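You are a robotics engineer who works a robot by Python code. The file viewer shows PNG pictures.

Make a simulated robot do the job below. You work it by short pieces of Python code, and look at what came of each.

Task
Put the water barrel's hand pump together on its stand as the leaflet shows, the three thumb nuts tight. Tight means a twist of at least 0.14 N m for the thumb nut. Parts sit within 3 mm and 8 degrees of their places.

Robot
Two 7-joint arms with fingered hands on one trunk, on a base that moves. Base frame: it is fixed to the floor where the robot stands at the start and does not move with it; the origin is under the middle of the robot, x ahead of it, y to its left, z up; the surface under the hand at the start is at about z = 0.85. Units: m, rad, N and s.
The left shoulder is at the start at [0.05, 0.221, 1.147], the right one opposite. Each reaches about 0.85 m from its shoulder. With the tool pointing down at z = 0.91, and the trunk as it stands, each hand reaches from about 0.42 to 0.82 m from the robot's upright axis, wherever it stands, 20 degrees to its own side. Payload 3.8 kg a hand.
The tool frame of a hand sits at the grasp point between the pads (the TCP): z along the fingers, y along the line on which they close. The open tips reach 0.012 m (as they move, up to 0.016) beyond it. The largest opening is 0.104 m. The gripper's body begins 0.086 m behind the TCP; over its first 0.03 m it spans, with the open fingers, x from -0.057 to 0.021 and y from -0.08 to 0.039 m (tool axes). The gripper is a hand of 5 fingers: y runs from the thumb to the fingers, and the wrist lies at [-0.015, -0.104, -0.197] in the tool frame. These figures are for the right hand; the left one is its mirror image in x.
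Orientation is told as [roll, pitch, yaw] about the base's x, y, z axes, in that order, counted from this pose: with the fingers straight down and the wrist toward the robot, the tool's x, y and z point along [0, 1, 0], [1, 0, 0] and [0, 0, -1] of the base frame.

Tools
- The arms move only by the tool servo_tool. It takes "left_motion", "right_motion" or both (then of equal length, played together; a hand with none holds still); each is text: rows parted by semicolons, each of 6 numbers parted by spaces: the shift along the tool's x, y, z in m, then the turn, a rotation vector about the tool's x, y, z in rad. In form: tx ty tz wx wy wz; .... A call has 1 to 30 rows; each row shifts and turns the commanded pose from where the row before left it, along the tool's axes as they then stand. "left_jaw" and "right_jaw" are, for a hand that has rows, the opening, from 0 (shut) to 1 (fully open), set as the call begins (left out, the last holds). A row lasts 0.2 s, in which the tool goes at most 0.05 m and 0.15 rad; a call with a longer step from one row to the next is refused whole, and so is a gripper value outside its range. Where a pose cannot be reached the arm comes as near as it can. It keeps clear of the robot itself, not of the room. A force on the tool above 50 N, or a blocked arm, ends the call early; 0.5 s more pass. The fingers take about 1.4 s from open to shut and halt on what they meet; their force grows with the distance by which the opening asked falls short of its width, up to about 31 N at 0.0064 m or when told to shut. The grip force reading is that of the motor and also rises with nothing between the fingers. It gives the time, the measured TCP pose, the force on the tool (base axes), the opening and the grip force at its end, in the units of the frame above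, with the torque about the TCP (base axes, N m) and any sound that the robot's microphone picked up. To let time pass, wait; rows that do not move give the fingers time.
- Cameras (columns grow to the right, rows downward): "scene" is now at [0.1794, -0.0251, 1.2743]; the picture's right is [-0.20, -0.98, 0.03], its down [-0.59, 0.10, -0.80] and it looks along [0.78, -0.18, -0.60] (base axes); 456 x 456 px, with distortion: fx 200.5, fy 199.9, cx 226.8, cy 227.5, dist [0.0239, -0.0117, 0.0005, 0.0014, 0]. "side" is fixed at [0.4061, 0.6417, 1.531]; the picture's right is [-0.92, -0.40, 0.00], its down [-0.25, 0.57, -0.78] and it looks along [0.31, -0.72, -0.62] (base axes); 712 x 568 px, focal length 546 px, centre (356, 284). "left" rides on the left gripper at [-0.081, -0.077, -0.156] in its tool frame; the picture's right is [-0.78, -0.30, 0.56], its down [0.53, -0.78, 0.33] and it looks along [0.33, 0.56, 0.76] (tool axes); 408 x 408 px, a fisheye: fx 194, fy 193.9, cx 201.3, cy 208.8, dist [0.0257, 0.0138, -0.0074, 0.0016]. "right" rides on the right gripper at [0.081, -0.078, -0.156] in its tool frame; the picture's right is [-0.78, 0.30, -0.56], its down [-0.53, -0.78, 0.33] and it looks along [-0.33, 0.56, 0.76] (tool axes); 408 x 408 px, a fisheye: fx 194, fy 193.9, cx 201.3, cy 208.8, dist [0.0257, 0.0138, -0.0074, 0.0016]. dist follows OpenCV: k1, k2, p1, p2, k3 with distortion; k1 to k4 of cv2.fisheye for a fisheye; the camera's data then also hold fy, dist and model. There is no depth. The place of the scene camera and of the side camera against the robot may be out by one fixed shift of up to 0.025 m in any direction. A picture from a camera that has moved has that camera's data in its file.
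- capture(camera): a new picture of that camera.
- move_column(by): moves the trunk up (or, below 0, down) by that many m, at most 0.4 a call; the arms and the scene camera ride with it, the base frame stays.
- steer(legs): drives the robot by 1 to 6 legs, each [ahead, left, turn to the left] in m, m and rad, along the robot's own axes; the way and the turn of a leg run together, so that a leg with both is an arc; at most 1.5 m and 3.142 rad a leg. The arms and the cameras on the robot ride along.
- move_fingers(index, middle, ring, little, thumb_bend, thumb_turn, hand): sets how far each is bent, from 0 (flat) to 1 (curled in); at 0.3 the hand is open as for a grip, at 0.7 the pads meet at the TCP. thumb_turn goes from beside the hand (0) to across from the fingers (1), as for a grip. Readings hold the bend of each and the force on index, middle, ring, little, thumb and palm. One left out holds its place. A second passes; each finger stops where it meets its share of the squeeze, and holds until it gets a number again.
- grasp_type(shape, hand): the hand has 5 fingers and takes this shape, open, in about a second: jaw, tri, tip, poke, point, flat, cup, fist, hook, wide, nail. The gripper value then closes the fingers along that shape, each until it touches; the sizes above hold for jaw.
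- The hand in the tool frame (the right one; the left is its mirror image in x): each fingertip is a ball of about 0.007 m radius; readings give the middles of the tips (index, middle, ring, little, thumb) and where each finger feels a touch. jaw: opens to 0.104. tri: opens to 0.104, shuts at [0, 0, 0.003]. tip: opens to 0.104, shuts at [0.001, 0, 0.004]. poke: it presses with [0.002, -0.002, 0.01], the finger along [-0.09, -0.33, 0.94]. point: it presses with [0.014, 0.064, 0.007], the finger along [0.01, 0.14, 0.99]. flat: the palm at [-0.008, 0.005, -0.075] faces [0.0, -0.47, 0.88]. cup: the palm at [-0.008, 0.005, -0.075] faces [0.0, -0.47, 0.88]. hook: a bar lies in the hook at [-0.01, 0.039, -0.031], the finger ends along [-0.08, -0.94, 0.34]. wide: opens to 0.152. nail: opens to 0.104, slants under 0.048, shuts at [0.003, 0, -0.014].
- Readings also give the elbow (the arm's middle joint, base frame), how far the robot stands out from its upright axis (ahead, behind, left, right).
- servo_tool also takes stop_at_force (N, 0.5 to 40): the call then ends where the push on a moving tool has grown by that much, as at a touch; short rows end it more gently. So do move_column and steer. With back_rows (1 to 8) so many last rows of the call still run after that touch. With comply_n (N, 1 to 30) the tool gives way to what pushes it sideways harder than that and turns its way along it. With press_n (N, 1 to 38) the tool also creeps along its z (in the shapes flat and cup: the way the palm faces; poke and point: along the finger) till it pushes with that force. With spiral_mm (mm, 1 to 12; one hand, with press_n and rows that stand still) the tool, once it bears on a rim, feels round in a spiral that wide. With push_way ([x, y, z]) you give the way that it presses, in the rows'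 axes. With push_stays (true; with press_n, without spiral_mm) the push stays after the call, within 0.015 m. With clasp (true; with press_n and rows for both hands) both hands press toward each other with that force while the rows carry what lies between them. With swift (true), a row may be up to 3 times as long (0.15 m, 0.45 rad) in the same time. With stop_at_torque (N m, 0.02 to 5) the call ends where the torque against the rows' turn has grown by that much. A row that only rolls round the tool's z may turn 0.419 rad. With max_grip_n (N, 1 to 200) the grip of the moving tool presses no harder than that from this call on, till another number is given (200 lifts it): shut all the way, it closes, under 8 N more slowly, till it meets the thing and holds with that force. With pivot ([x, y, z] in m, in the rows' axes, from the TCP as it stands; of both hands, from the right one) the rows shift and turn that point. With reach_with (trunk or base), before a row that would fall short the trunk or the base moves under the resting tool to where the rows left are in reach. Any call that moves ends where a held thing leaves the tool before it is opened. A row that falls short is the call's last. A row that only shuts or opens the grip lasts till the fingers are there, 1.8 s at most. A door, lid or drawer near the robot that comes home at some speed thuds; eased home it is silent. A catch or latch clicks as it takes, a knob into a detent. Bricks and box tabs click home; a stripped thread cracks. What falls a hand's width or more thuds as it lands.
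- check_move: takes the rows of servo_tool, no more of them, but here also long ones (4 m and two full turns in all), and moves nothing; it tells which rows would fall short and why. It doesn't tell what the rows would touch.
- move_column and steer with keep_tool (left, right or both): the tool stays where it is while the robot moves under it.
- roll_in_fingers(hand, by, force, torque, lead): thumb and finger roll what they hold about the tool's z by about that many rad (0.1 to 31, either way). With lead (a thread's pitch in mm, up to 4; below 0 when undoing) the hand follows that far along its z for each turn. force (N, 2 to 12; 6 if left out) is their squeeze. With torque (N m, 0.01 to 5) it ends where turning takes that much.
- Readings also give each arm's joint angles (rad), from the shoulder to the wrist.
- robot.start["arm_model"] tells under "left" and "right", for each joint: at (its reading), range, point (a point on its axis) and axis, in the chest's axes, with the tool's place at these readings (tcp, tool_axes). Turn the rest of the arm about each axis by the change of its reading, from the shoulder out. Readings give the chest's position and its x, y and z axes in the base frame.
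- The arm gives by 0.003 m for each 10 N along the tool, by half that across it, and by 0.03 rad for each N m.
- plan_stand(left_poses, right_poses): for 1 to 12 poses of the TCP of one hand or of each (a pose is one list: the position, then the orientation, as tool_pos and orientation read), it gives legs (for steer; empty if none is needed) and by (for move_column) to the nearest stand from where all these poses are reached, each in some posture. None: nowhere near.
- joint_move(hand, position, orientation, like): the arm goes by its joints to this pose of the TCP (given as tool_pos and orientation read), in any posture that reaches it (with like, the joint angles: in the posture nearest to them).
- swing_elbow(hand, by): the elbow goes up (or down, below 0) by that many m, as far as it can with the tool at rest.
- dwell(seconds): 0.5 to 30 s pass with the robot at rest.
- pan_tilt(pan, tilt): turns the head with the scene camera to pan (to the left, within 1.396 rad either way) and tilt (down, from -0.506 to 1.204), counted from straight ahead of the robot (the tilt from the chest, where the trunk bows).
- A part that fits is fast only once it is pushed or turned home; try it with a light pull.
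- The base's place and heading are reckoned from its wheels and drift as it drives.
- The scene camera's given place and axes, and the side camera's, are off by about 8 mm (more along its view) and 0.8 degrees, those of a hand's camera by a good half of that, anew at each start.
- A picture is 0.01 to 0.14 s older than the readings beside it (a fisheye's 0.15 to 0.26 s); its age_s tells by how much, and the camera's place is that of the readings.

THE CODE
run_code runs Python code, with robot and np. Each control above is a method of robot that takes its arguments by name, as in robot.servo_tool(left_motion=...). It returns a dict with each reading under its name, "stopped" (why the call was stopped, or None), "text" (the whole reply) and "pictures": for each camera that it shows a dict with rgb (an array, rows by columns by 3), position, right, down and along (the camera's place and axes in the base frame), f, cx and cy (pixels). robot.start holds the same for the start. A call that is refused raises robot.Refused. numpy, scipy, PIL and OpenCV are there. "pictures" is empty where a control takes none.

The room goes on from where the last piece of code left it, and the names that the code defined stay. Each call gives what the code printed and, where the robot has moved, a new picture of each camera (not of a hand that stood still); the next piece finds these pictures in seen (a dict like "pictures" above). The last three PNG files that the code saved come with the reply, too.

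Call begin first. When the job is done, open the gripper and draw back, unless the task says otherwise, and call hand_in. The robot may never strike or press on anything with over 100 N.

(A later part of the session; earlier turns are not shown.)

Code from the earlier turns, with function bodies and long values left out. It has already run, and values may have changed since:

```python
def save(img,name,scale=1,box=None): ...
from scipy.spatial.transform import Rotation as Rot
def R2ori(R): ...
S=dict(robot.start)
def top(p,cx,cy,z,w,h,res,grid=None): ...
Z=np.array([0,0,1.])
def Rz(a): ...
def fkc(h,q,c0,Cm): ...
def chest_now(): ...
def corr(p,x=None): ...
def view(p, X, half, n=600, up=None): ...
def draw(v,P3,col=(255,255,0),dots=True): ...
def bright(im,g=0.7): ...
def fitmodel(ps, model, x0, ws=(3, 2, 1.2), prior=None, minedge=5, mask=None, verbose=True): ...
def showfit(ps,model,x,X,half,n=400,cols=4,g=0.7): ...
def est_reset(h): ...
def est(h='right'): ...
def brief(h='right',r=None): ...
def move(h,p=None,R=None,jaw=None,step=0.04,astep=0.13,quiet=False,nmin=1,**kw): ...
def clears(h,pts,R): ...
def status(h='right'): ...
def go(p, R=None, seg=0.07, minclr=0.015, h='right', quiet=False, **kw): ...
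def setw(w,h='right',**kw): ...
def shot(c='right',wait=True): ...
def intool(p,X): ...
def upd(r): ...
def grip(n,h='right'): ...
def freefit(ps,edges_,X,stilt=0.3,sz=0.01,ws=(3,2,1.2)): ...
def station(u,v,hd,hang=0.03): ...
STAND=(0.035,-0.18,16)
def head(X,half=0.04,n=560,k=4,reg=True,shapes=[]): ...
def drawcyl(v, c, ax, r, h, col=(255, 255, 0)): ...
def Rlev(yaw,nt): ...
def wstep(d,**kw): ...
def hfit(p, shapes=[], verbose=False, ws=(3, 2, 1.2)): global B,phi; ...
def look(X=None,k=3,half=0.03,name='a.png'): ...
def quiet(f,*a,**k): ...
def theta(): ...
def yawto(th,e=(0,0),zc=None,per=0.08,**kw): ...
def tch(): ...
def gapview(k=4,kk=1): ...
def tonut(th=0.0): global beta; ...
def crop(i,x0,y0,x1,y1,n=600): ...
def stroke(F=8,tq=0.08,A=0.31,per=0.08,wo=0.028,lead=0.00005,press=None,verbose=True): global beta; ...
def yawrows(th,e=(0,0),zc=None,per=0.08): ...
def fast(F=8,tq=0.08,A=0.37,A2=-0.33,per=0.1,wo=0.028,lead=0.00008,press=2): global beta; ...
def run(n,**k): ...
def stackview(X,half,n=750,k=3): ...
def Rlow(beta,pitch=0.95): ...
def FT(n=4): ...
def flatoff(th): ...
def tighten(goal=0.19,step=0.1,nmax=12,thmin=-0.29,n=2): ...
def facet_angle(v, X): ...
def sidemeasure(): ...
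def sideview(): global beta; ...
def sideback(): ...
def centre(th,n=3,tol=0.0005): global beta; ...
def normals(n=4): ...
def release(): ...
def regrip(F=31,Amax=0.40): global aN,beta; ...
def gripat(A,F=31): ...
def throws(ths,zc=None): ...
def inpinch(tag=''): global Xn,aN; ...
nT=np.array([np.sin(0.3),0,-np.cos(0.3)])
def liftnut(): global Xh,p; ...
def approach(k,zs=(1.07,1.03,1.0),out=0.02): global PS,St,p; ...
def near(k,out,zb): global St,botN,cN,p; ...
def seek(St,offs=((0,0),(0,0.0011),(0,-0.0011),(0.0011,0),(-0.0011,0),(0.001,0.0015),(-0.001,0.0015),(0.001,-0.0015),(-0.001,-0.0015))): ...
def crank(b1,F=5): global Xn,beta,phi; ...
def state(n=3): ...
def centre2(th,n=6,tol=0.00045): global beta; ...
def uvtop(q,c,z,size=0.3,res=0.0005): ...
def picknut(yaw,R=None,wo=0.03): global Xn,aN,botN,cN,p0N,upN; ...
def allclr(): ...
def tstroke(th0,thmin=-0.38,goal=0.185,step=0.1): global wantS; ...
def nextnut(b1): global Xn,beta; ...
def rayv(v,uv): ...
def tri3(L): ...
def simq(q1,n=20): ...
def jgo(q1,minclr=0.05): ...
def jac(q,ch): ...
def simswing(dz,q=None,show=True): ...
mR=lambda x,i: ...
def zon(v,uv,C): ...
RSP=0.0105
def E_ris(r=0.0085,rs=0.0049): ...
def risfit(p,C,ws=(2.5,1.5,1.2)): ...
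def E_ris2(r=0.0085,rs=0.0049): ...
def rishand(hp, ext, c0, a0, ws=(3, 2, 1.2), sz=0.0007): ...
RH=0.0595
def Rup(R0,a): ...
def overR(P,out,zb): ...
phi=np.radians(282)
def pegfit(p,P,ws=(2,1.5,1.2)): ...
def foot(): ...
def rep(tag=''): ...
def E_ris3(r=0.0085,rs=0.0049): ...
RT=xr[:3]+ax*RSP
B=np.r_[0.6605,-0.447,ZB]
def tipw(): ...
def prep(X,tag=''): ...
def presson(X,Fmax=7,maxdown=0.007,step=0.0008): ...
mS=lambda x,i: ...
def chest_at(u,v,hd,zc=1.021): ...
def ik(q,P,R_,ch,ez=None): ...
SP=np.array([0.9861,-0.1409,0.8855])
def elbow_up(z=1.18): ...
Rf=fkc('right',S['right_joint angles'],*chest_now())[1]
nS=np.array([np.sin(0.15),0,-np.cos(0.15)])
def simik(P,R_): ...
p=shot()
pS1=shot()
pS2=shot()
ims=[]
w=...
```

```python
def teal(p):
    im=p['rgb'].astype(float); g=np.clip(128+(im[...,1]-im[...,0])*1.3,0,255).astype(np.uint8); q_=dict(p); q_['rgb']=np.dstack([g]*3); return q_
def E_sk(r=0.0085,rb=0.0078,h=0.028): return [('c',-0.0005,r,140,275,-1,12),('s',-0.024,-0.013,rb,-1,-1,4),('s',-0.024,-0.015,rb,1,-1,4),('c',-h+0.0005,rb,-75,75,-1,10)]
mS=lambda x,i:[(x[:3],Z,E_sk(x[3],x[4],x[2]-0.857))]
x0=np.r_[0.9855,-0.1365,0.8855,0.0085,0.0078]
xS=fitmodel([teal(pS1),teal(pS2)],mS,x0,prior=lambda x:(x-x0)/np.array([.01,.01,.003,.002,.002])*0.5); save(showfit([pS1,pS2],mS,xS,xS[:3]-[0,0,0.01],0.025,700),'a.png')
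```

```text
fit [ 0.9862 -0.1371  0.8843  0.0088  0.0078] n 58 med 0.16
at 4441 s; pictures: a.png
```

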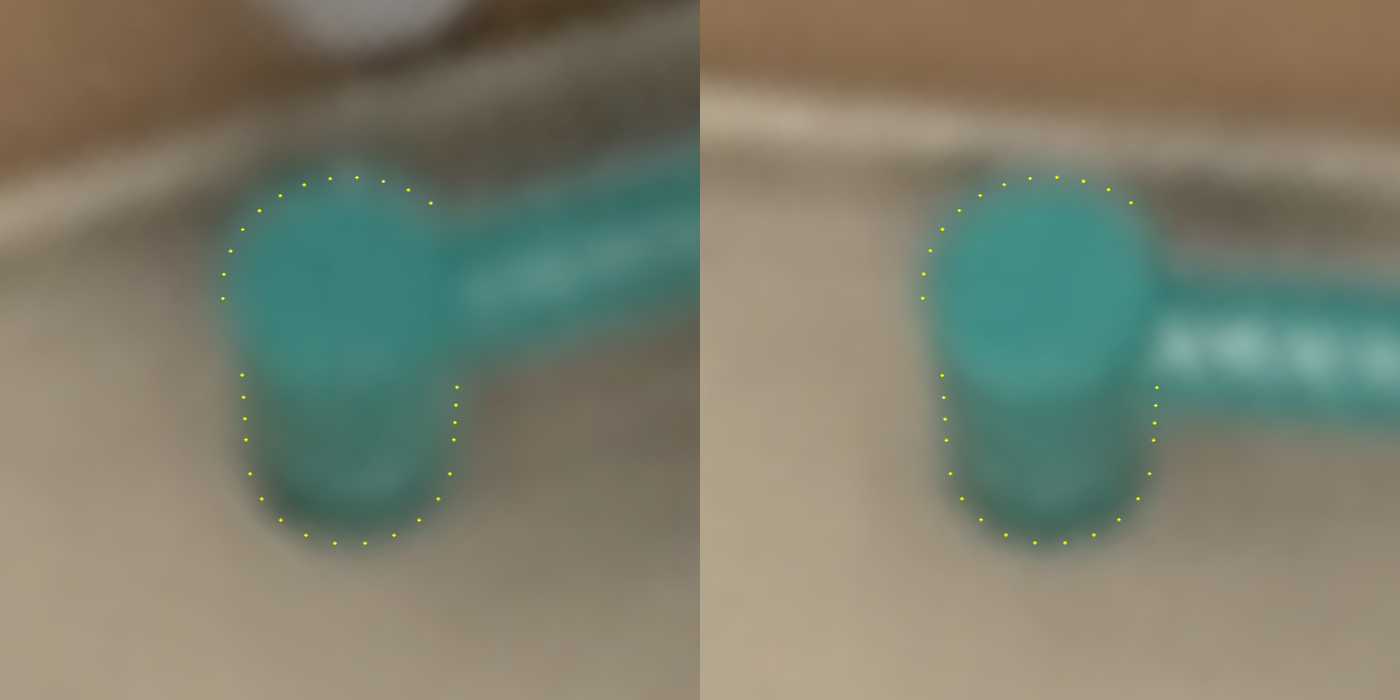

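```python
SP=np.array([0.9862,-0.1371,0.8847]); SH_=0.0277; RG=Rlev(0.27,nS); wantG=np.array([0.0008,0.0,0.0037])
def skfit(p,C,ws=(2.5,1.5,1.2)):
    m=lambda x,i:[(np.r_[x[:2],C[2]],Z,E_sk(0.0088,0.0078,SH_))]
    x=fitmodel([teal(p)],m,C[:2],ws=ws,prior=lambda x:(x-C[:2])/0.004*0.5); return np.r_[x,C[2]],showfit([p],m,x,C-[0,0,0.005],0.03,600)
go(SP+[0,0,0.03]-RG@wantG,RG,minclr=-0.018,seg=0.03,stop_at_force=2); allclr(); ims=[]
for dz in (0.012,0.0):
    p=shot(); C_,im=skfit(p,SP); ims.append(im); print(C_)
    r=move('right',SP+[0,0,dz]-RG@wantG,RG,step=0.004,quiet=True,stop_at_force=1.5)
    if r['stopped']: break
p=shot(); C_,im=skfit(p,SP); ims.append(im); print(C_,S['right_finger forces'],S['right_force']); save(np.hstack(ims),'a.png')
```

```text
at [ 0.9866 -0.1385  0.9182] [ 0.151 -0.001  0.271] clr ('wall', 19, -0.008) q [-0.166, 1.963, 0.155, 0.785, 2.222, -0.923, -0.003]
{'board': (2, 0.159), 'table': (1, 0.12), 'wall': (19, -0.008), 'pole': (6, 0.409), 'pump': (6, 0.097), 'core': (6, 0.089), 'holder': (9, 0.229), 'outlet': (6, 0.18)}
fit [ 0.9856 -0.1377] n 26 med 0.21
[ 0.9856 -0.1377  0.8847]
fit [ 0.986  -0.1391] n 23 med 0.16
[ 0.986  -0.1391  0.8847]
fit [ 0.986  -0.1386] n 22 med 0.11
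[ 0.986  -0.1386  0.8847] [0.0, 0.0, 0.0, 0.1, 0.0, 0.0] [0.6, -1.0, -0.2]
at 4449 s; pictures: scene, right, side, a.png
```

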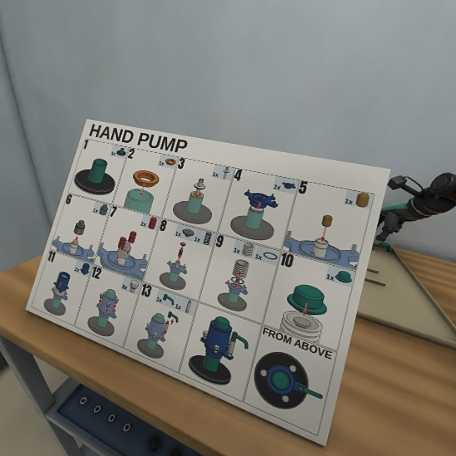

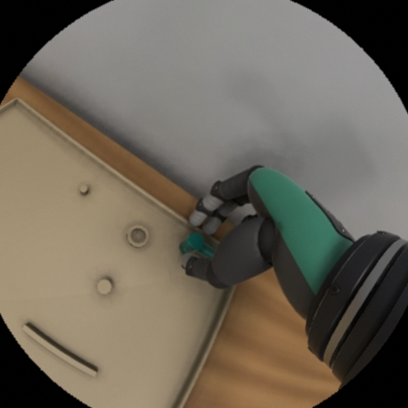

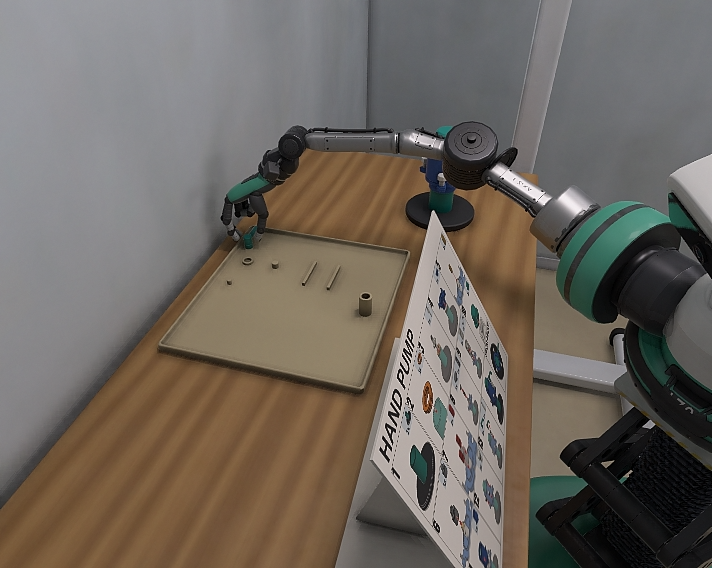

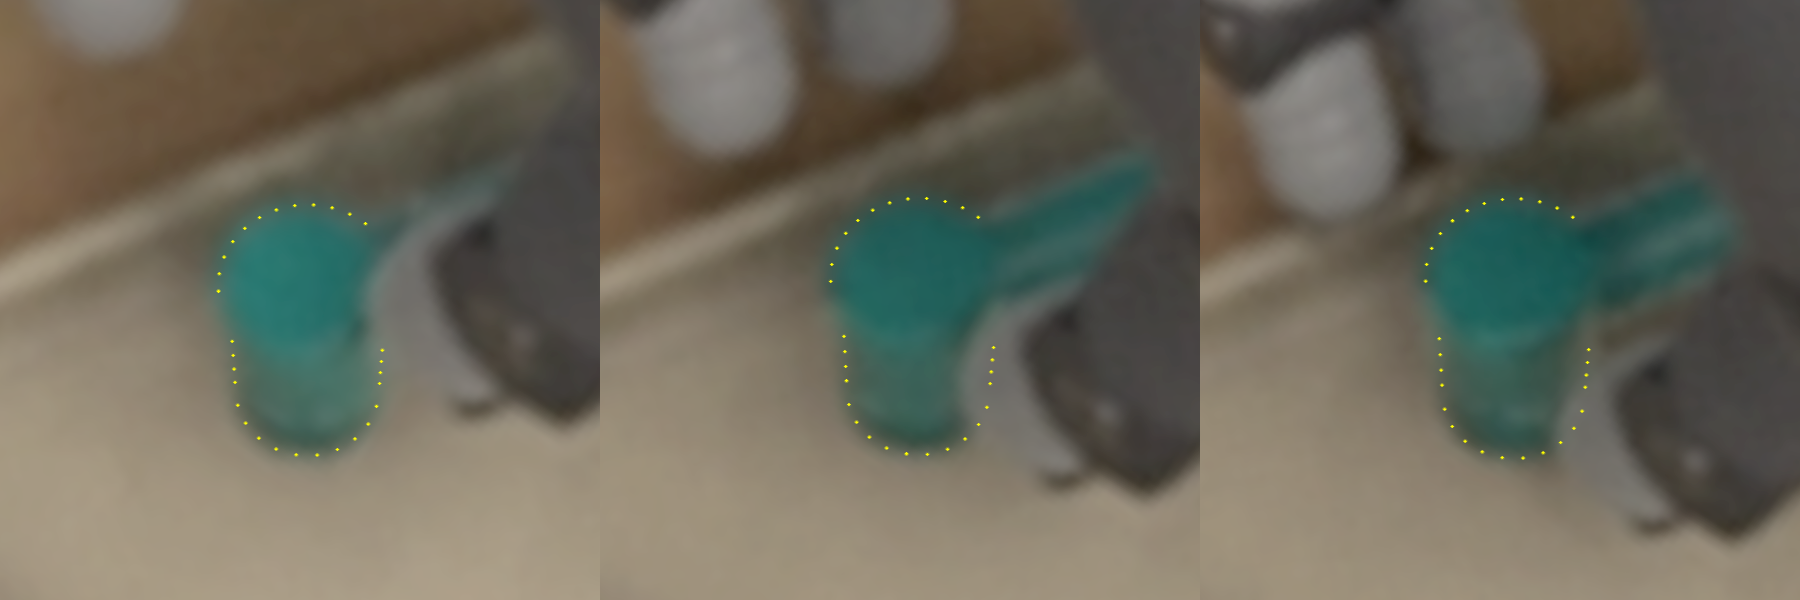

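```python
SP=np.array([0.986,-0.1386,0.8847]); wantG=np.array([0.0005,0.001,0.0037])
r=move('right',SP+[0,0,-0.008]-RG@wantG,RG,step=0.002,quiet=True,stop_at_force=1.2); quiet(setw,0.024)
for i in range(4):
    p=shot(); C_,im=skfit(p,SP); e=C_+[0,0,-0.008]-(p['tcp']+p['R']@wantG); print('err',np.round(e*1e3,1),S['right_finger forces'],S['right_force'])
    if np.hypot(*e[:2])<0.0007: break
    quiet(wstep,[e*0.4]*2,stop_at_force=1.5)
p0S=p; cS0=intool(p,C_); upS=p['R'].T@Z; dS0=p['R'].T@(Rz(np.radians(279.7))@[1.,0,0]); print(cS0,upS,dS0)
grip(4); p=shot(); C2,im2=skfit(p,C_); print(C2-C_); save(np.hstack([im,im2,bright(view(shot('side',False),SP-[0,0,0.005],0.05,600)['rgb'])]),'a.png')
```

```text
fit [ 0.9857 -0.1383] n 20 med 0.19
err [-0.9  0.6  0. ] [0.0, 0.0, 0.0, 0.1, 0.1, 0.0] [-0.9, 0.4, -0.6]
fit [ 0.9863 -0.1387] n 21 med 0.16
err [ 0.2 -0.2 -0.1] [0.0, 0.1, 0.0, 0.0, 0.1, 0.0] [0.5, 0.0, -0.4]
[ 0.0014  0.0011 -0.0041] [ 0.1505 -0.0038 -0.9886] [-0.9835 -0.1017 -0.1493]
grip w 0.0088 [2.0, 1.6, 0.0, 0.0, 2.9, 0.0] F [0.7, 0.2, 0.2] touch [[0.0078, 0.0058, 0.003], [-0.0072, 0.0042, 0.0044], None, None, [0.0023, -0.0085, 0.0026]] tips [[0.009, 0.0112, 0.0051], [-0.0091, 0.01, 0.0037], [0.0, -0.0149, 0.003]]
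fit [ 0.985  -0.1395] n 9 med 0.17
[-0.0013 -0.0008  0.    ]
at 4456 s; pictures: scene, right, side, a.png
```

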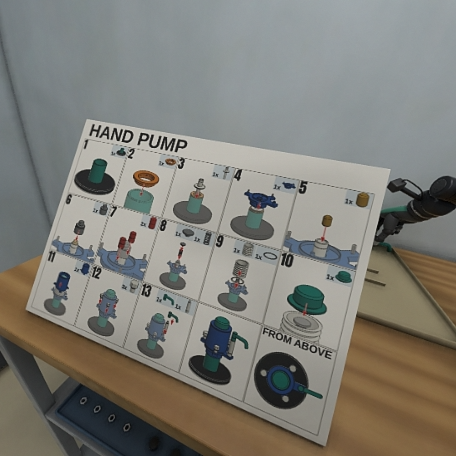

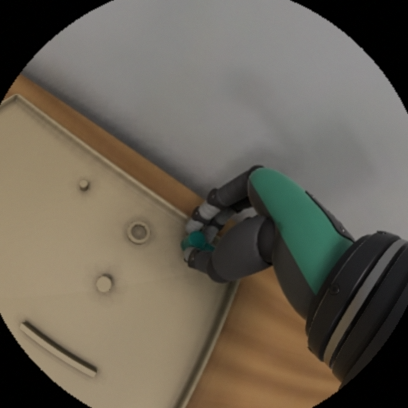

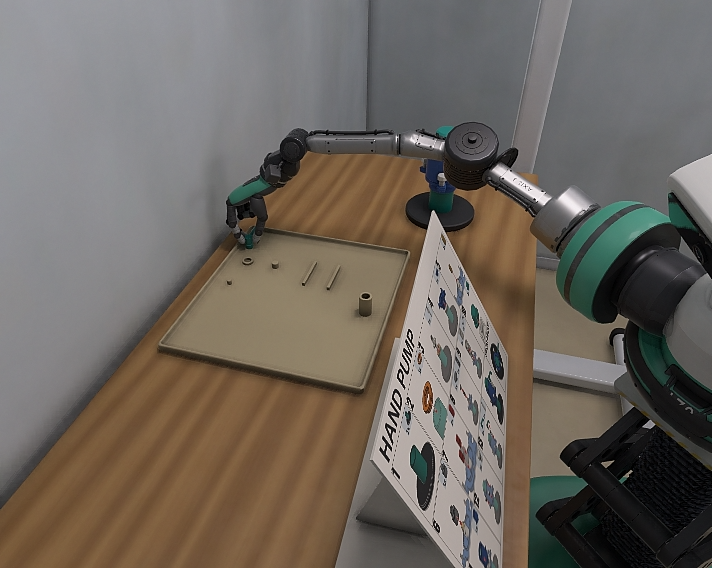

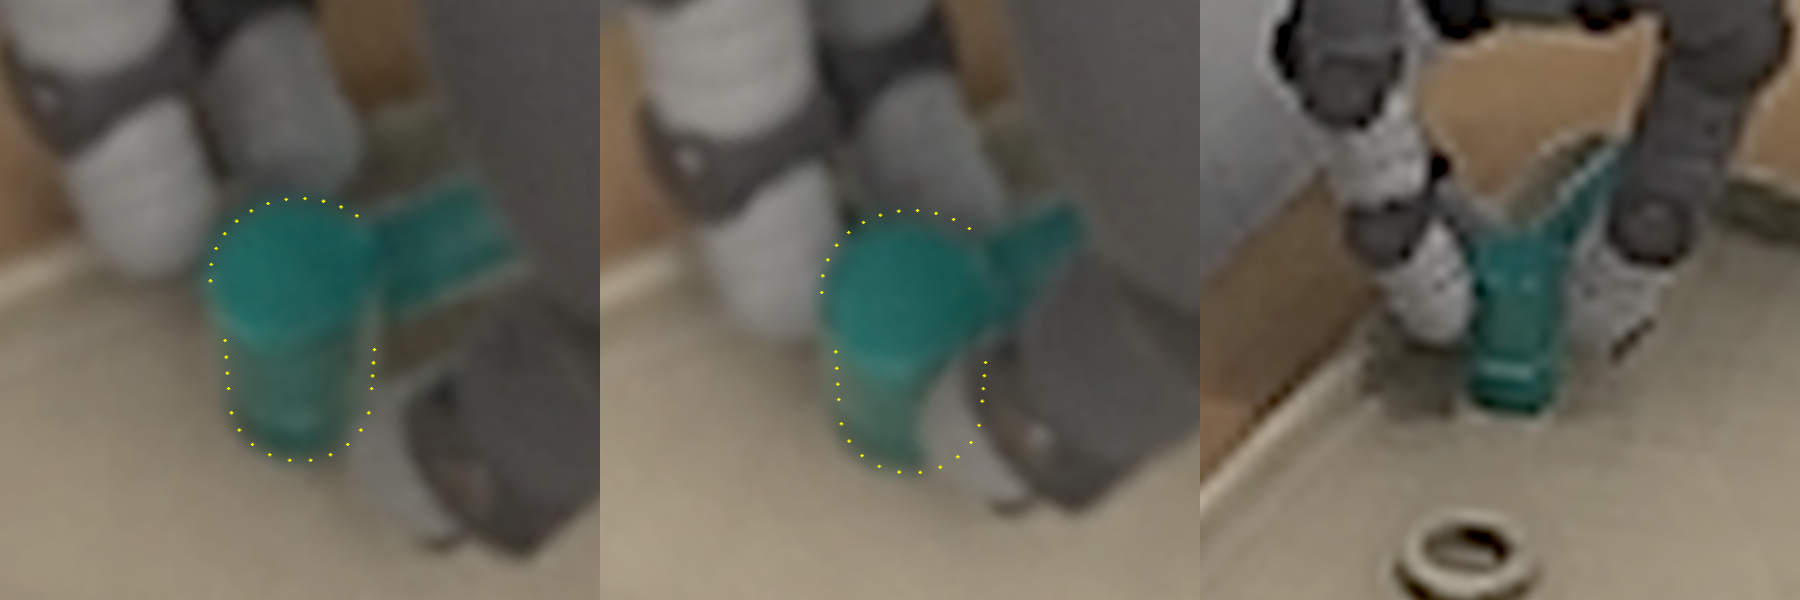

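```python
grip(6); r=wstep([[0,0,0.002]]*8+[[0,0,0.004]]*4); print(r['stopped'],S['right_force'],S['right_finger forces'],S.get('right_touch'))
go([0.94,-0.09,0.96],minclr=-0.018,seg=0.035); print(S['right_finger forces'],S.get('right_touch'),S['right_fingertips'])
p=shot(); sd=shot('side',False); Cs=p['tcp']+p['R']@cS0; dW=p['R']@dS0
a=view(p,Cs-[0,0,0.005],0.035,750); b=view(sd,Cs-[0,0,0.01]+dW*0.02,0.055,750)
for w in(a,b): w['rgb']=bright(w['rgb']); drawcyl(w,Cs,Z,0.0082,SH_); draw(w,[Cs-[0,0,0.0075]+dW*t for t in np.linspace(0,0.045,10)],(255,0,0))
save(np.hstack([a['rgb'],b['rgb']]),'a.png')
```

```text
grip w 0.0099 [3.8, 3.2, 0.0, 0.1, 4.9, 0.0] F [1.2, -0.9, 0.3] touch [[0.0061, 0.0062, 0.004], [-0.0063, 0.0052, 0.0073], None, None, [0.0004, -0.0088, 0.0026]] tips [[0.0077, 0.0105, 0.0041], [-0.0083, 0.0099, 0.0042], [0.0, -0.0149, 0.003]]
None [0.1, -0.5, -0.6] [3.6, 2.3, 0.0, 0.1, 5.4, 0.0] [[0.0062, 0.0066, 0.0041], [-0.0065, 0.0039, 0.0043], None, None, [0.0004, -0.009, 0.0014]]
at [ 0.9403 -0.0904  0.9599] [0.151 0.004 0.271] clr ('wall', 19, 0.006) q [0.169, 2.059, -0.084, 1.107, 2.101, -0.92, 0.269]
[3.6, 2.3, 0.0, 0.0, 5.3, 0.0] [[0.0057, 0.0064, 0.0039], [-0.0056, 0.0036, 0.0036], None, None, [0.001, -0.0099, 0.0019]] [[0.0091, 0.011, 0.0039], [-0.0081, 0.008, 0.0041], [-0.0246, -0.0043, -0.066], [-0.0371, -0.006, -0.0704], [-0.0002, -0.0153, 0.002]]
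at 4463 s; pictures: scene, right, side, a.png
```

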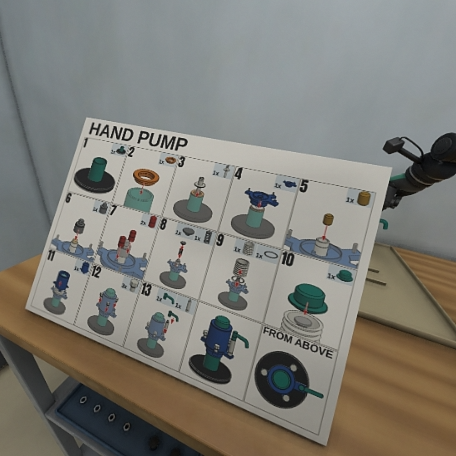

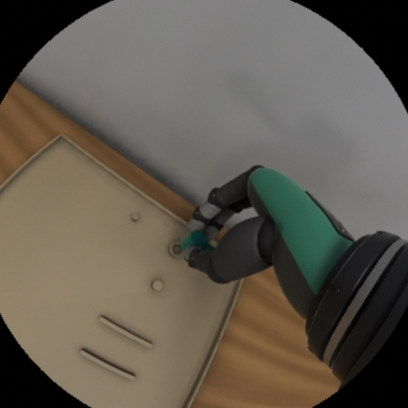

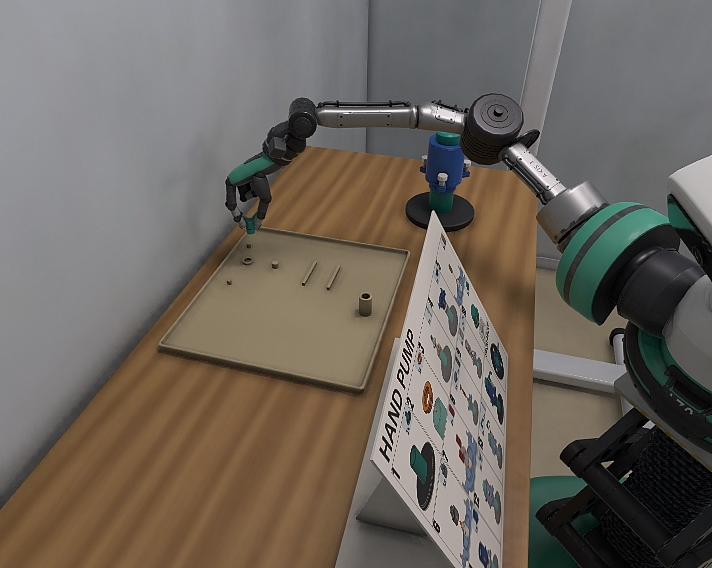

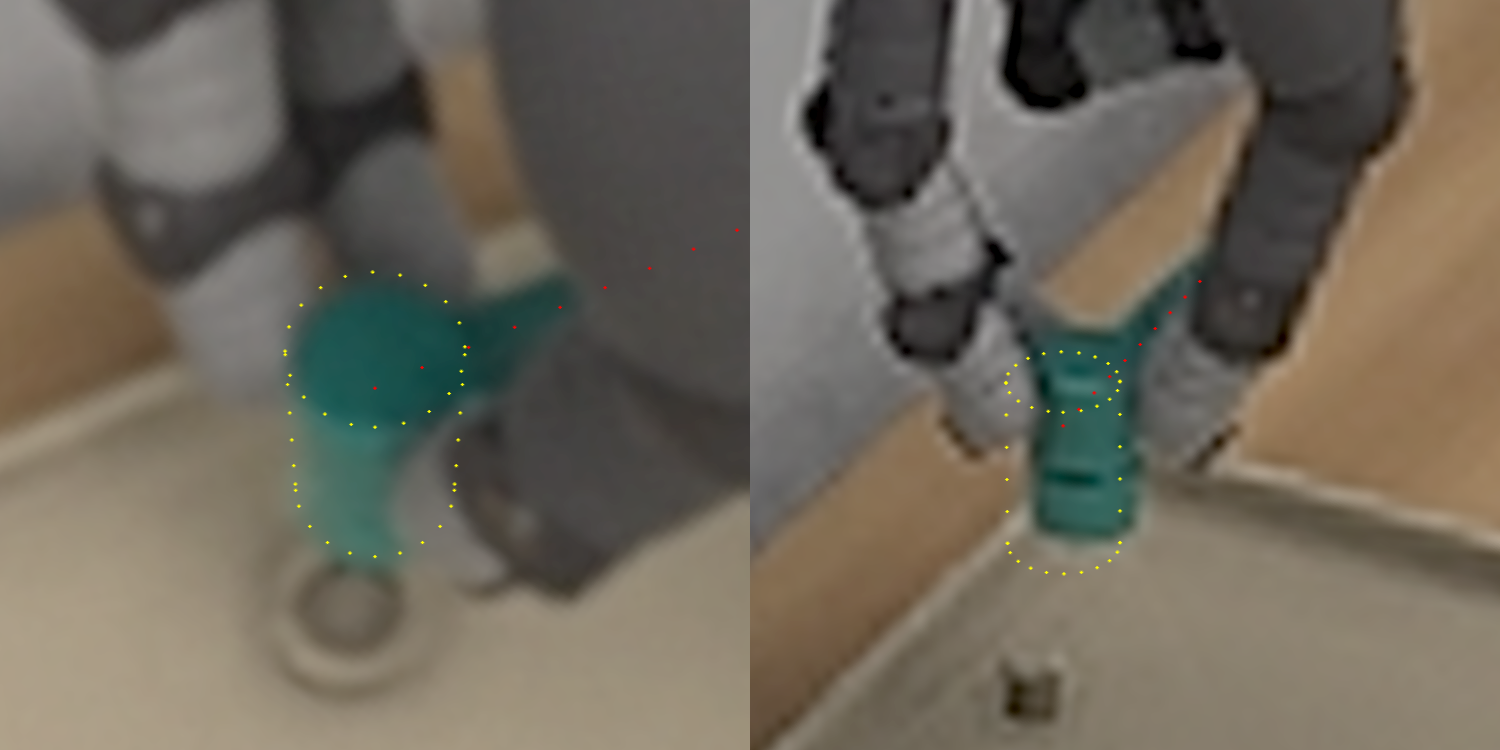

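```python
go([0.87,-0.01,1.05],Rlev(0.35,nS),minclr=0.02); go([0.80,0.05,1.12],Rlev(0.42,nS),minclr=0.02); elbow_up(1.23); print(S['right_finger forces'])
station(*STAND,hang=0.03); print(S['right_finger forces'],S.get('right_touch')); brief()
go([0.76,-0.36,1.10],Rlev(0.1,nS),minclr=0.02)
p=shot(); Cs=p['tcp']+p['R']@cS0; dW=p['R']@dS0; hv=head(Cs-[0,0,0.012]+dW*0.02,0.05,600,k=3,reg=False); sd=shot('side',False); sc=shot('scene',False)
a=view(p,Cs-[0,0,0.005],0.03,600); b=view(sd,Cs-[0,0,0.01]+dW*0.02,0.05,600)
for w in(a,b,hv): w['rgb']=bright(w['rgb']); drawcyl(w,Cs,p['R']@upS,0.0082,SH_); draw(w,[Cs-p['R']@upS*0.0075+dW*t for t in np.linspace(0,0.045,10)],(255,0,0))
save(np.hstack([a['rgb'],b['rgb'],hv['rgb']]),'a.png')
```

```text
at [ 0.8687 -0.0106  1.0491] [ 0.152 -0.     0.349] clr ('wall', 19, 0.059) q [0.246, 2.253, -0.003, 1.269, 2.147, -1.03, 0.414]
at [0.7983 0.0532 1.1224] [0.148 0.001 0.421] clr ('wall', 19, 0.116) q [0.222, 2.349, 0.23, 1.286, 2.138, -1.192, 0.522]
right q [0.222, 2.349, 0.23, 1.286, 2.138, -1.192, 0.522] elbow uv [ 0.46 -0.33] z 1.212 clr ('table', 0, 0.125) chest z 1.0183
[3.4, 2.4, 0.1, 0.1, 5.3, 0.1]
sim ('table', 0, 0.125) tcp ends [ 0.779  -0.3612  1.1226] nearest pump 0.148
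base [ 0.0371 -0.1756] 15.406931615981494 None [0.615, 0.381, 0.68, 0.548]
right q [0.222, 2.349, 0.23, 1.288, 2.14, -1.19, 0.52] elbow uv [ 0.293 -0.546] z 1.211 clr ('core', 16, 0.162) chest z 1.0173
[3.4, 2.3, 0.1, 0.0, 5.1, 0.1] [[0.0051, 0.0066, 0.0037], [-0.0062, 0.0044, 0.0041], None, None, [0.0007, -0.0093, 0.002]]
right t=4469 pos [ 0.778  -0.3671  1.1214] ori [ 0.151  0.001 -0.085] F [0.0, 0.0, 0.3] T [-0.03, 0.0, 0.01] w 0.0104 grip 6.2 ff [3.4, 2.3, 0.1, 0.0, 5.1, 0.1]
at [ 0.7611 -0.3618  1.1002] [ 0.148 -0.001  0.097] clr ('core', 16, 0.14) q [0.291, 2.236, 0.236, 1.389, 2.129, -1.178, 0.379]
at 4476 s; pictures: scene, right, left, side, a.png
```

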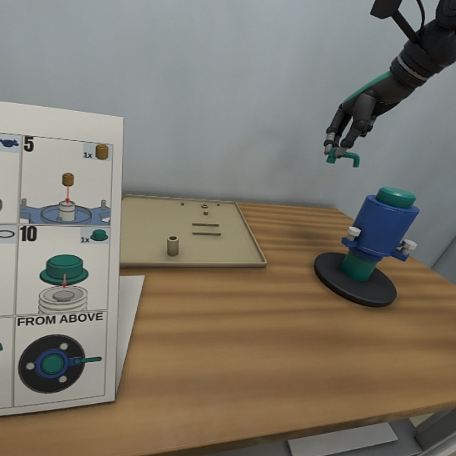

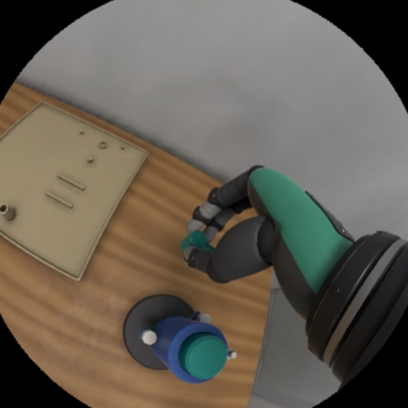

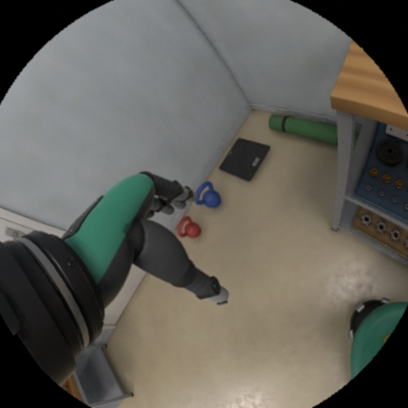

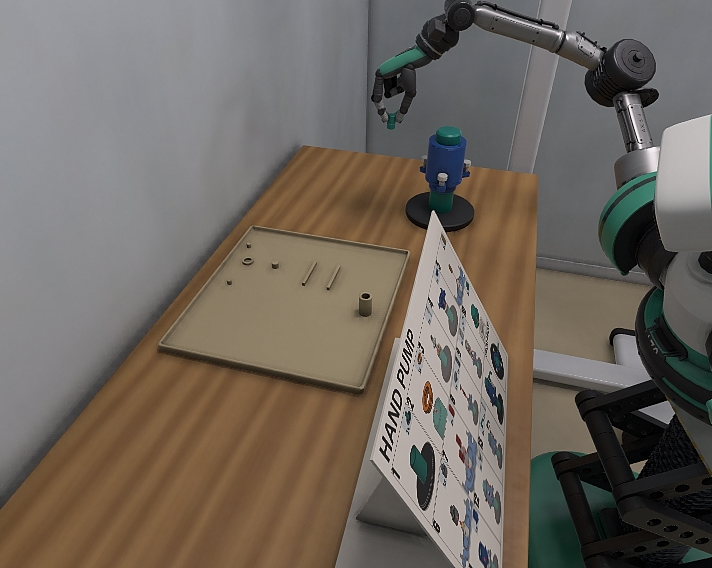

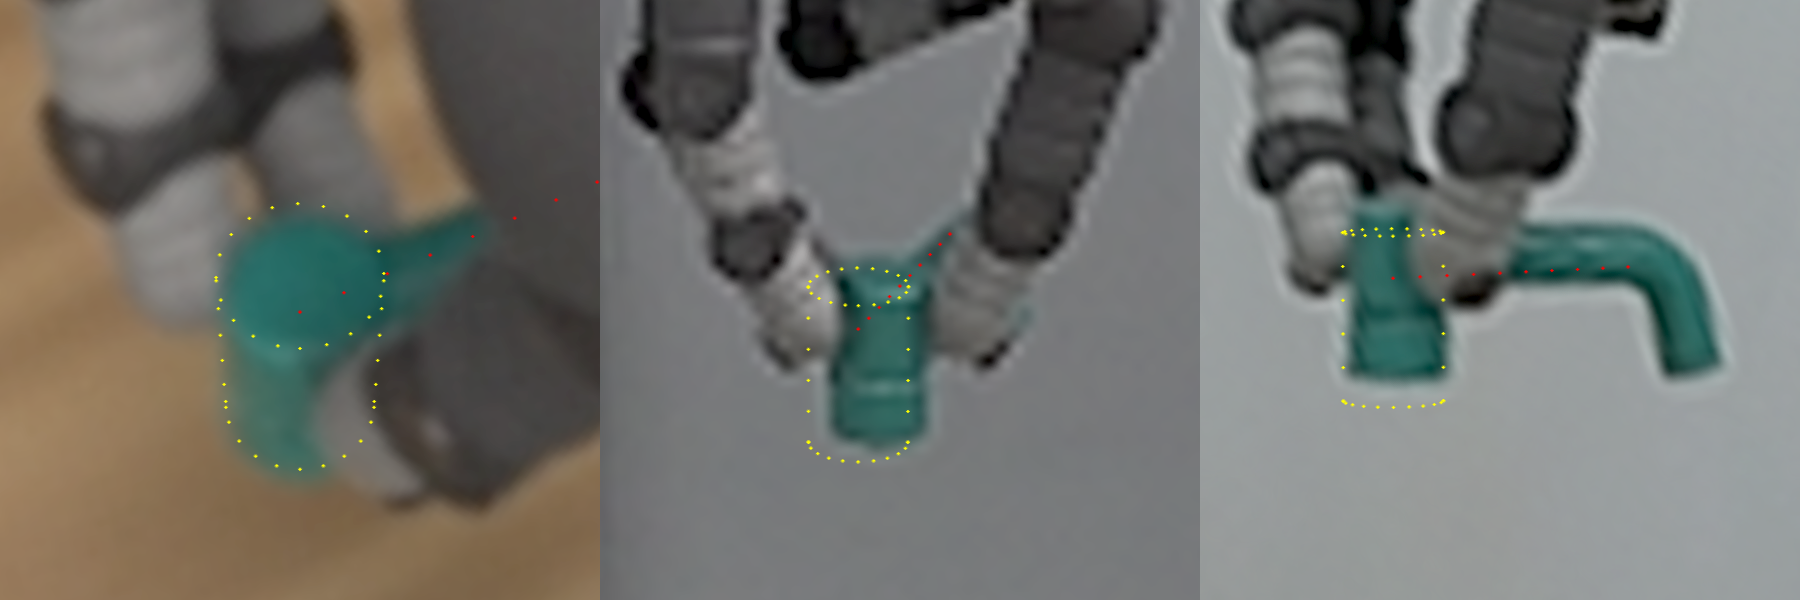

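```python
def skhand(p,c0,a0,ws=(2.5,1.5,1.2)):
    e1=np.cross([0,1.,0],a0); e1/=np.linalg.norm(e1); e2=np.cross(a0,e1)
    E=[('c',-0.0005,0.0086,150,275,-1,12),('c',-0.0005,0.0086,-80,10,0,8),('s',-0.024,-0.010,0.0078,-1,-1,6),('c',-SH_+0.0005,0.0078,-80,15,-1,10)]
    def ca(x):
        a=a0+x[2]*e1+x[3]*e2; return c0+x[0]*e1+x[1]*e2,a/np.linalg.norm(a)
    m=lambda x,i:[(p['tcp']+p['R']@ca(x)[0],p['R']@ca(x)[1],E)]
    q_=teal(p); q_['mask']=None
    x=fitmodel([q_],m,np.zeros(4),ws=ws,prior=lambda x:x/np.array([.003,.003,.03,.03])*0.5); c,a=ca(x)
    return c,a,showfit([p],m,x,p['tcp']+p['R']@c-[0,0,0.008],0.025,600)
cS,aS,im=skhand(p,cS0,upS); botS=cS-aS*SH_; print(cS,aS,botS)
beta=np.radians(282); outS=Rz(beta)@[1.,0,0]; tgS=np.cross(Z,outS); RS=Rup(Rlev(beta-1.5*np.pi+0.1,nS),aS); print(R2ori(RS))
go([0.765,-0.47,1.10],RS,minclr=0.02); go(np.r_[B[:2],1.085]+outS*0.10,RS,minclr=0.02); allclr(); status()
p=shot(); X0=np.r_[RT[:2],1.0097]; w=view(p,X0-[0,0,0.02],0.05,600); w['rgb']=bright(w['rgb']); drawcyl(w,X0,Z,0.0085,RH); drawcyl(w,X0+[0,0,RSP],Z,0.0049,RSP); save(np.hstack([im,w['rgb']]),'a.png')
```

```text
fit [-0.0003 -0.002   0.0294 -0.0145] n 34 med 0.14
[ 0.0017 -0.0009 -0.0041] [ 0.1213 -0.0182 -0.9924] [-0.0017 -0.0004  0.0234]
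[0.1217 0.0182 0.3092]
at [ 0.7654 -0.4702  1.1004] [0.119 0.015 0.31 ] clr ('core', 16, 0.14) q [0.239, 2.093, 0.304, 1.068, 2.182, -1.374, -0.143]
at [ 0.6804 -0.5447  1.0857] [0.121 0.02  0.31 ] clr ('pole', 15, 0.09) q [1.019, 1.892, -0.152, 1.312, 1.929, -1.581, -0.129]
{'board': (0, 0.32), 'table': (0, 0.188), 'wall': (19, 0.355), 'pole': (15, 0.09), 'pump': (16, 0.216), 'core': (16, 0.159), 'holder': (0, 0.468), 'outlet': (16, 0.182)}
right q [1.019, 1.892, -0.152, 1.312, 1.929, -1.581, -0.129] elbow uv [ 0.233 -0.641] z 1.093 clr ('pole', 15, 0.09) chest z 1.019
at 4481 s; pictures: scene, right, side, a.png
```

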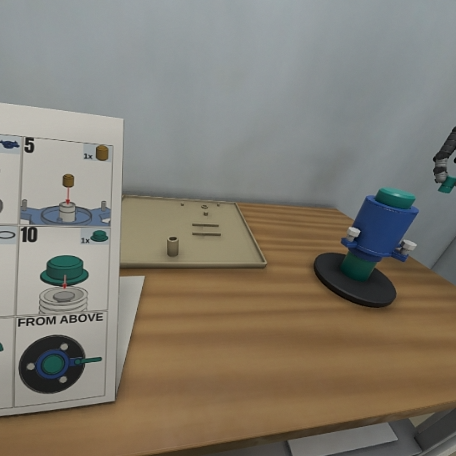

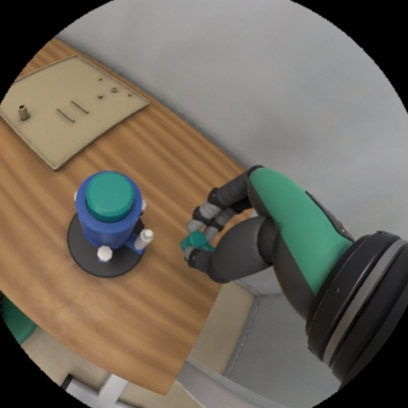

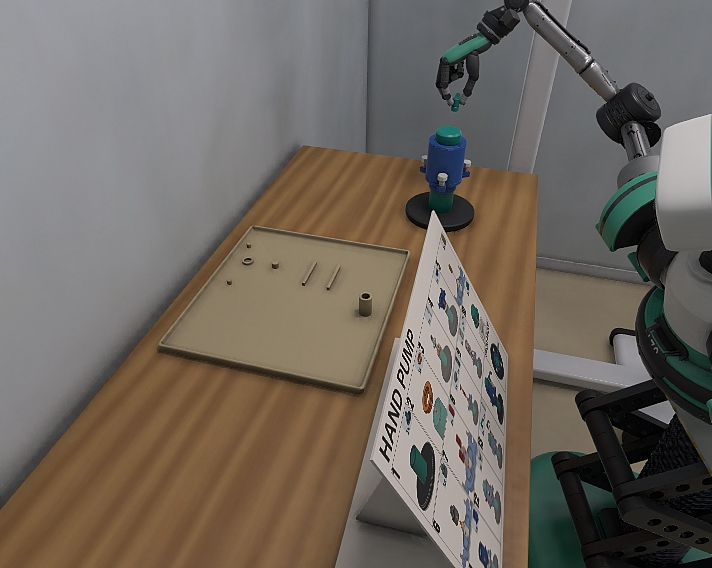

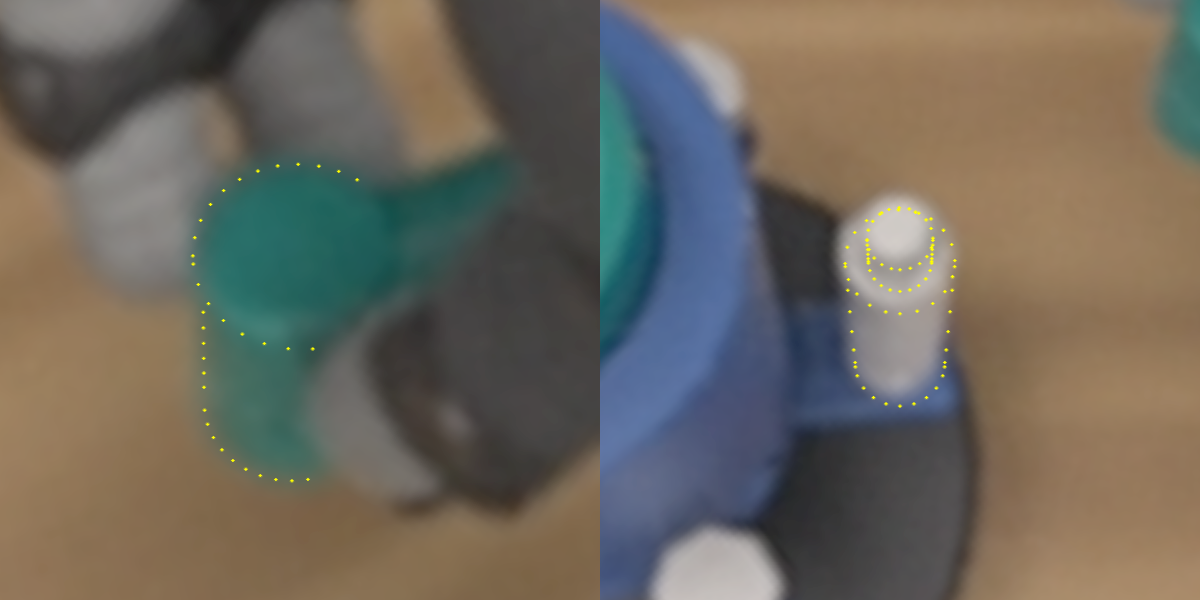

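```python
def overS(P,out,zb): return np.r_[P[:2]+outS[:2]*out,zb]-RS@botS
PR3=[p]; elbow_up(1.14)
go(overS(RT,0.028,1.04),RS,stop_at_force=2,quiet=True); PR3.append(shot())
move('right',overS(RT,0.02,1.026),RS,step=0.004,stop_at_force=1.5,quiet=True); p=shot(); PR3.append(p)
xr,mr=freefit(PR3,E_ris3(),X0,stilt=0.05,sz=0.001,ws=(3,2,1.2)); ax=Rot.from_rotvec([xr[3],xr[4],0]).apply(Z); RT=xr[:3]+ax*RSP; print('top',RT,'axis',ax)
C_,im=risfit(p,xr[:3]); c_,a_,im2=skhand(p,cS,aS); print(C_,c_-a_*SH_-botS)
m,x=hfit(p,verbose=True); print(B,np.degrees(phi)%360,'bearing of riser',np.degrees(np.arctan2(*(RT-B)[1::-1]))%360,np.linalg.norm((RT-B)[:2]))
save(np.vstack([showfit(PR3,mr,xr,xr[:3]-[0,0,0.02],0.04,600),np.hstack([im,im2,showfit([p],m,x,B+[0,0,0.03],0.09,600)])]),'a.png')
```

```text
right q [0.897, 2.103, -0.297, 1.307, 2.211, -1.417, -0.223] elbow uv [ 0.211 -0.625] z 1.139 clr ('pole', 15, 0.09) chest z 1.0175
fit [ 0.6703 -0.5048  1.018   0.0128 -0.0239] n 149 med 0.37
top [ 0.6701 -0.5049  1.0285] axis [-0.0239 -0.0128  0.9996]
fit [ 0.6702 -0.5052] n 43 med 0.20
fit [-0.0001  0.0009  0.0519 -0.0015] n 23 med 0.11
[ 0.6702 -0.5052  1.018 ] [0.0016 0.001  0.0001]
fit [ 0.6606 -0.4464  4.9109] n 37 med 0.16
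[ 0.6606 -0.4464  0.9508] 281.3758631381962 bearing of riser 279.23830418282705 0.059252082115092856
at 4487 s; pictures: scene, right, side, a.png
```

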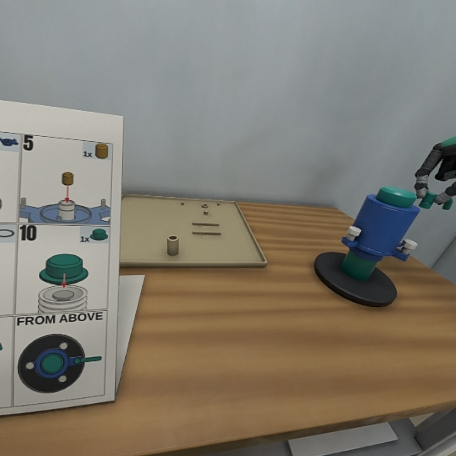

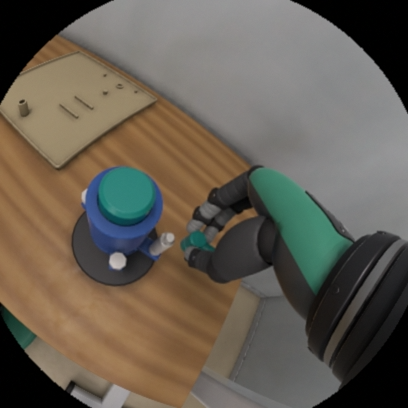

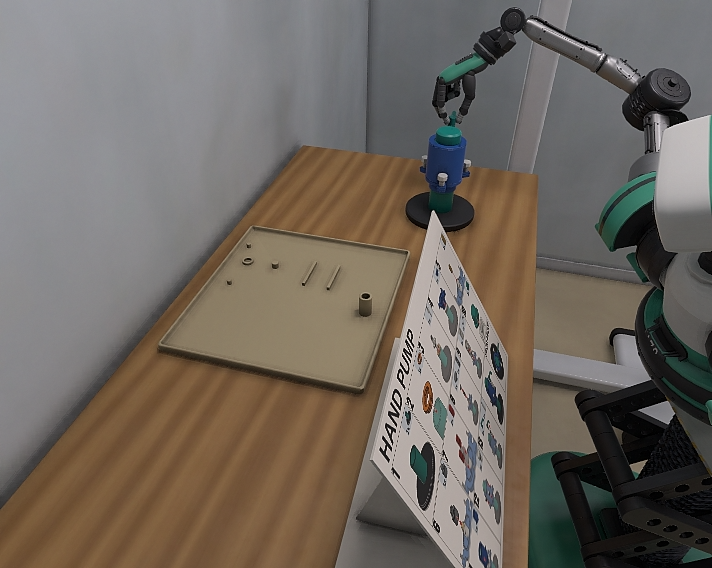

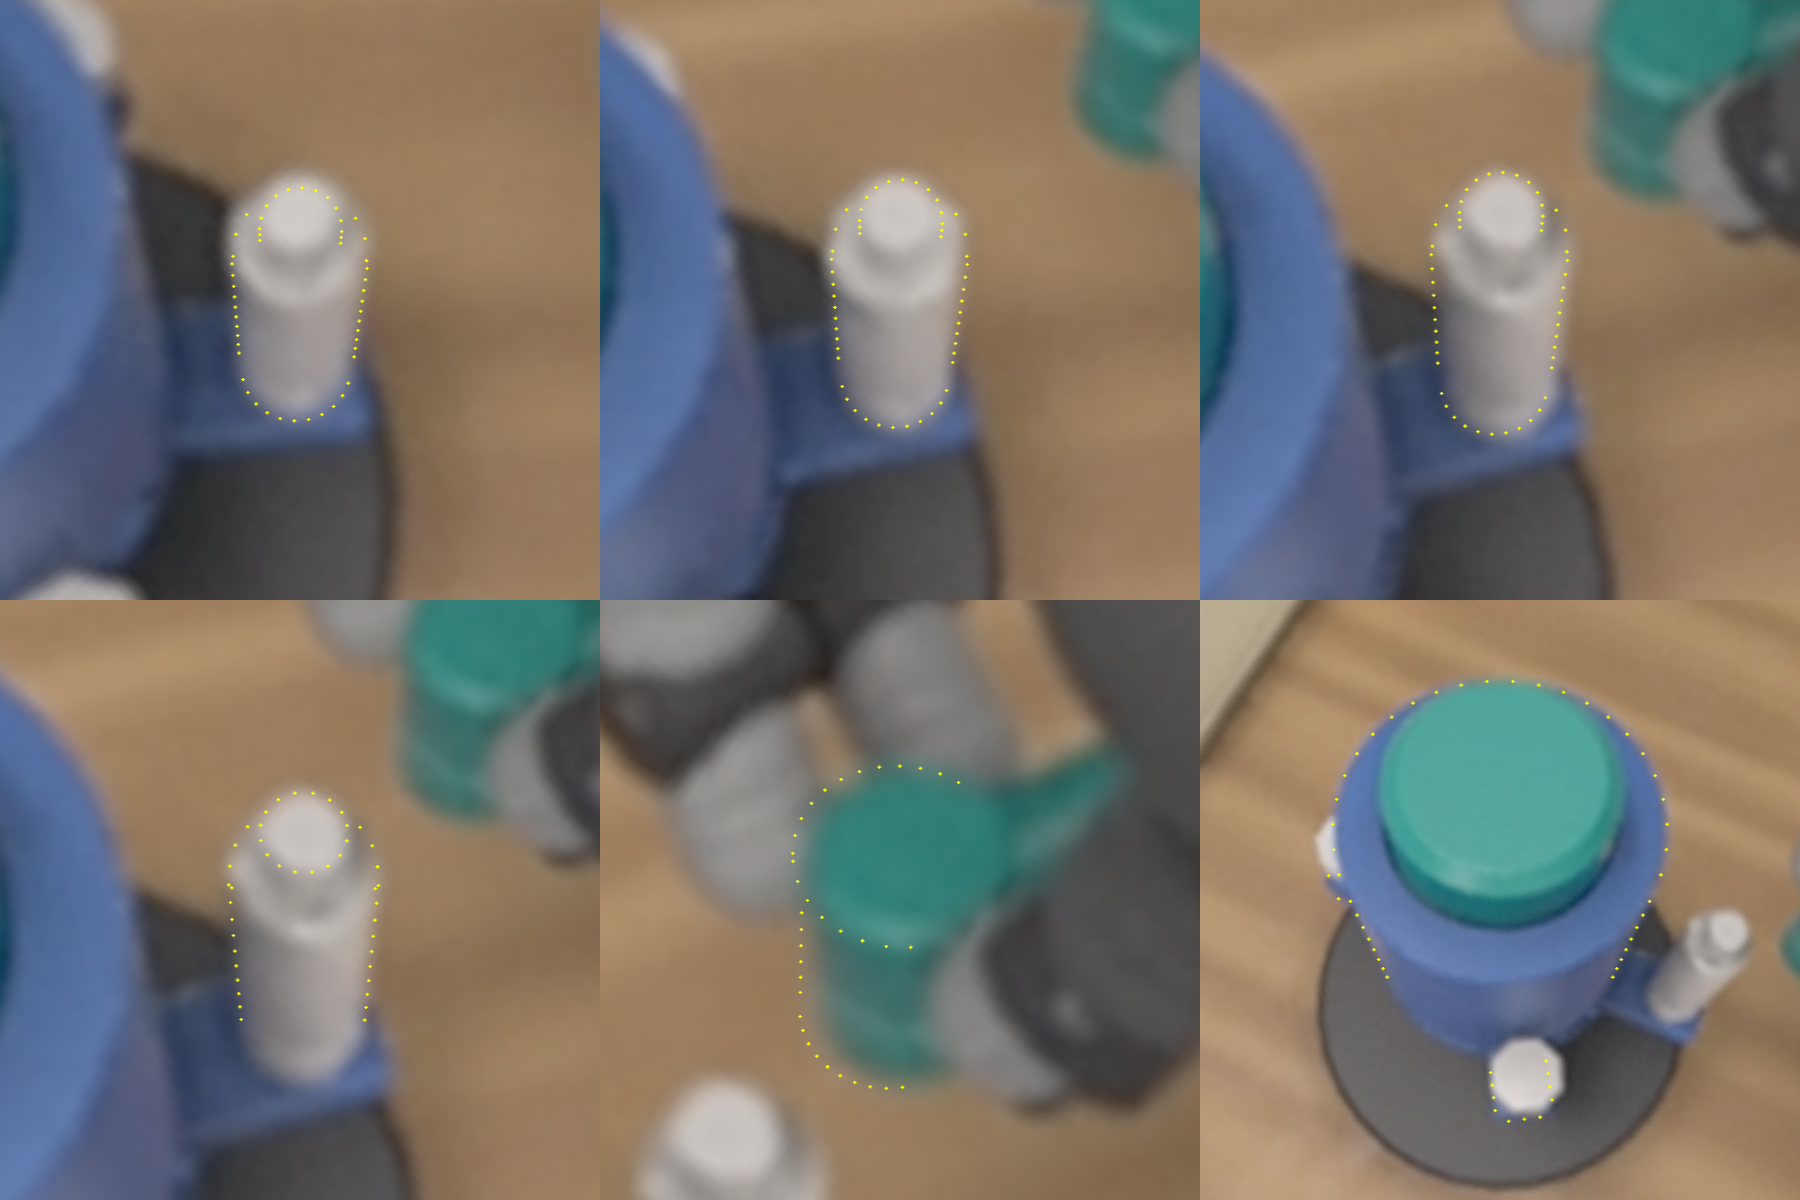

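```python
Cs_=[]
for q_ in PR3: C_,im=risfit(q_,np.r_[0.6735,-0.505,1.0097],ws=(3,2,1.5,1.2)); Cs_.append(C_)
C_=Cs_[-1]; RT=C_+[0,0,RSP]; print(RT,'bearing',np.degrees(np.arctan2(*(RT-B)[1::-1]))%360,np.linalg.norm((RT-B)[:2]))
w=view(p,RT+outS*0.01+[0,0,0.008],0.03,900); w['rgb']=bright(w['rgb']); w0=w['rgb'].copy()
drawcyl(w,RT,Z,0.0049,RSP); drawcyl(w,C_,Z,0.0085,RH); drawcyl(w,p['tcp']+p['R']@cS,p['R']@aS,0.0078,SH_,(255,0,0))
save(np.hstack([w['rgb'],w0]),'a.png')
```

```text
fit [ 0.6749 -0.504 ] n 43 med 0.17
fit [ 0.6743 -0.5042] n 43 med 0.15
fit [ 0.6738 -0.5057] n 43 med 0.20
[ 0.6738 -0.5057  1.0202] bearing 282.6120822410982 0.06072182195549792
at 4487 s; pictures: a.png
```

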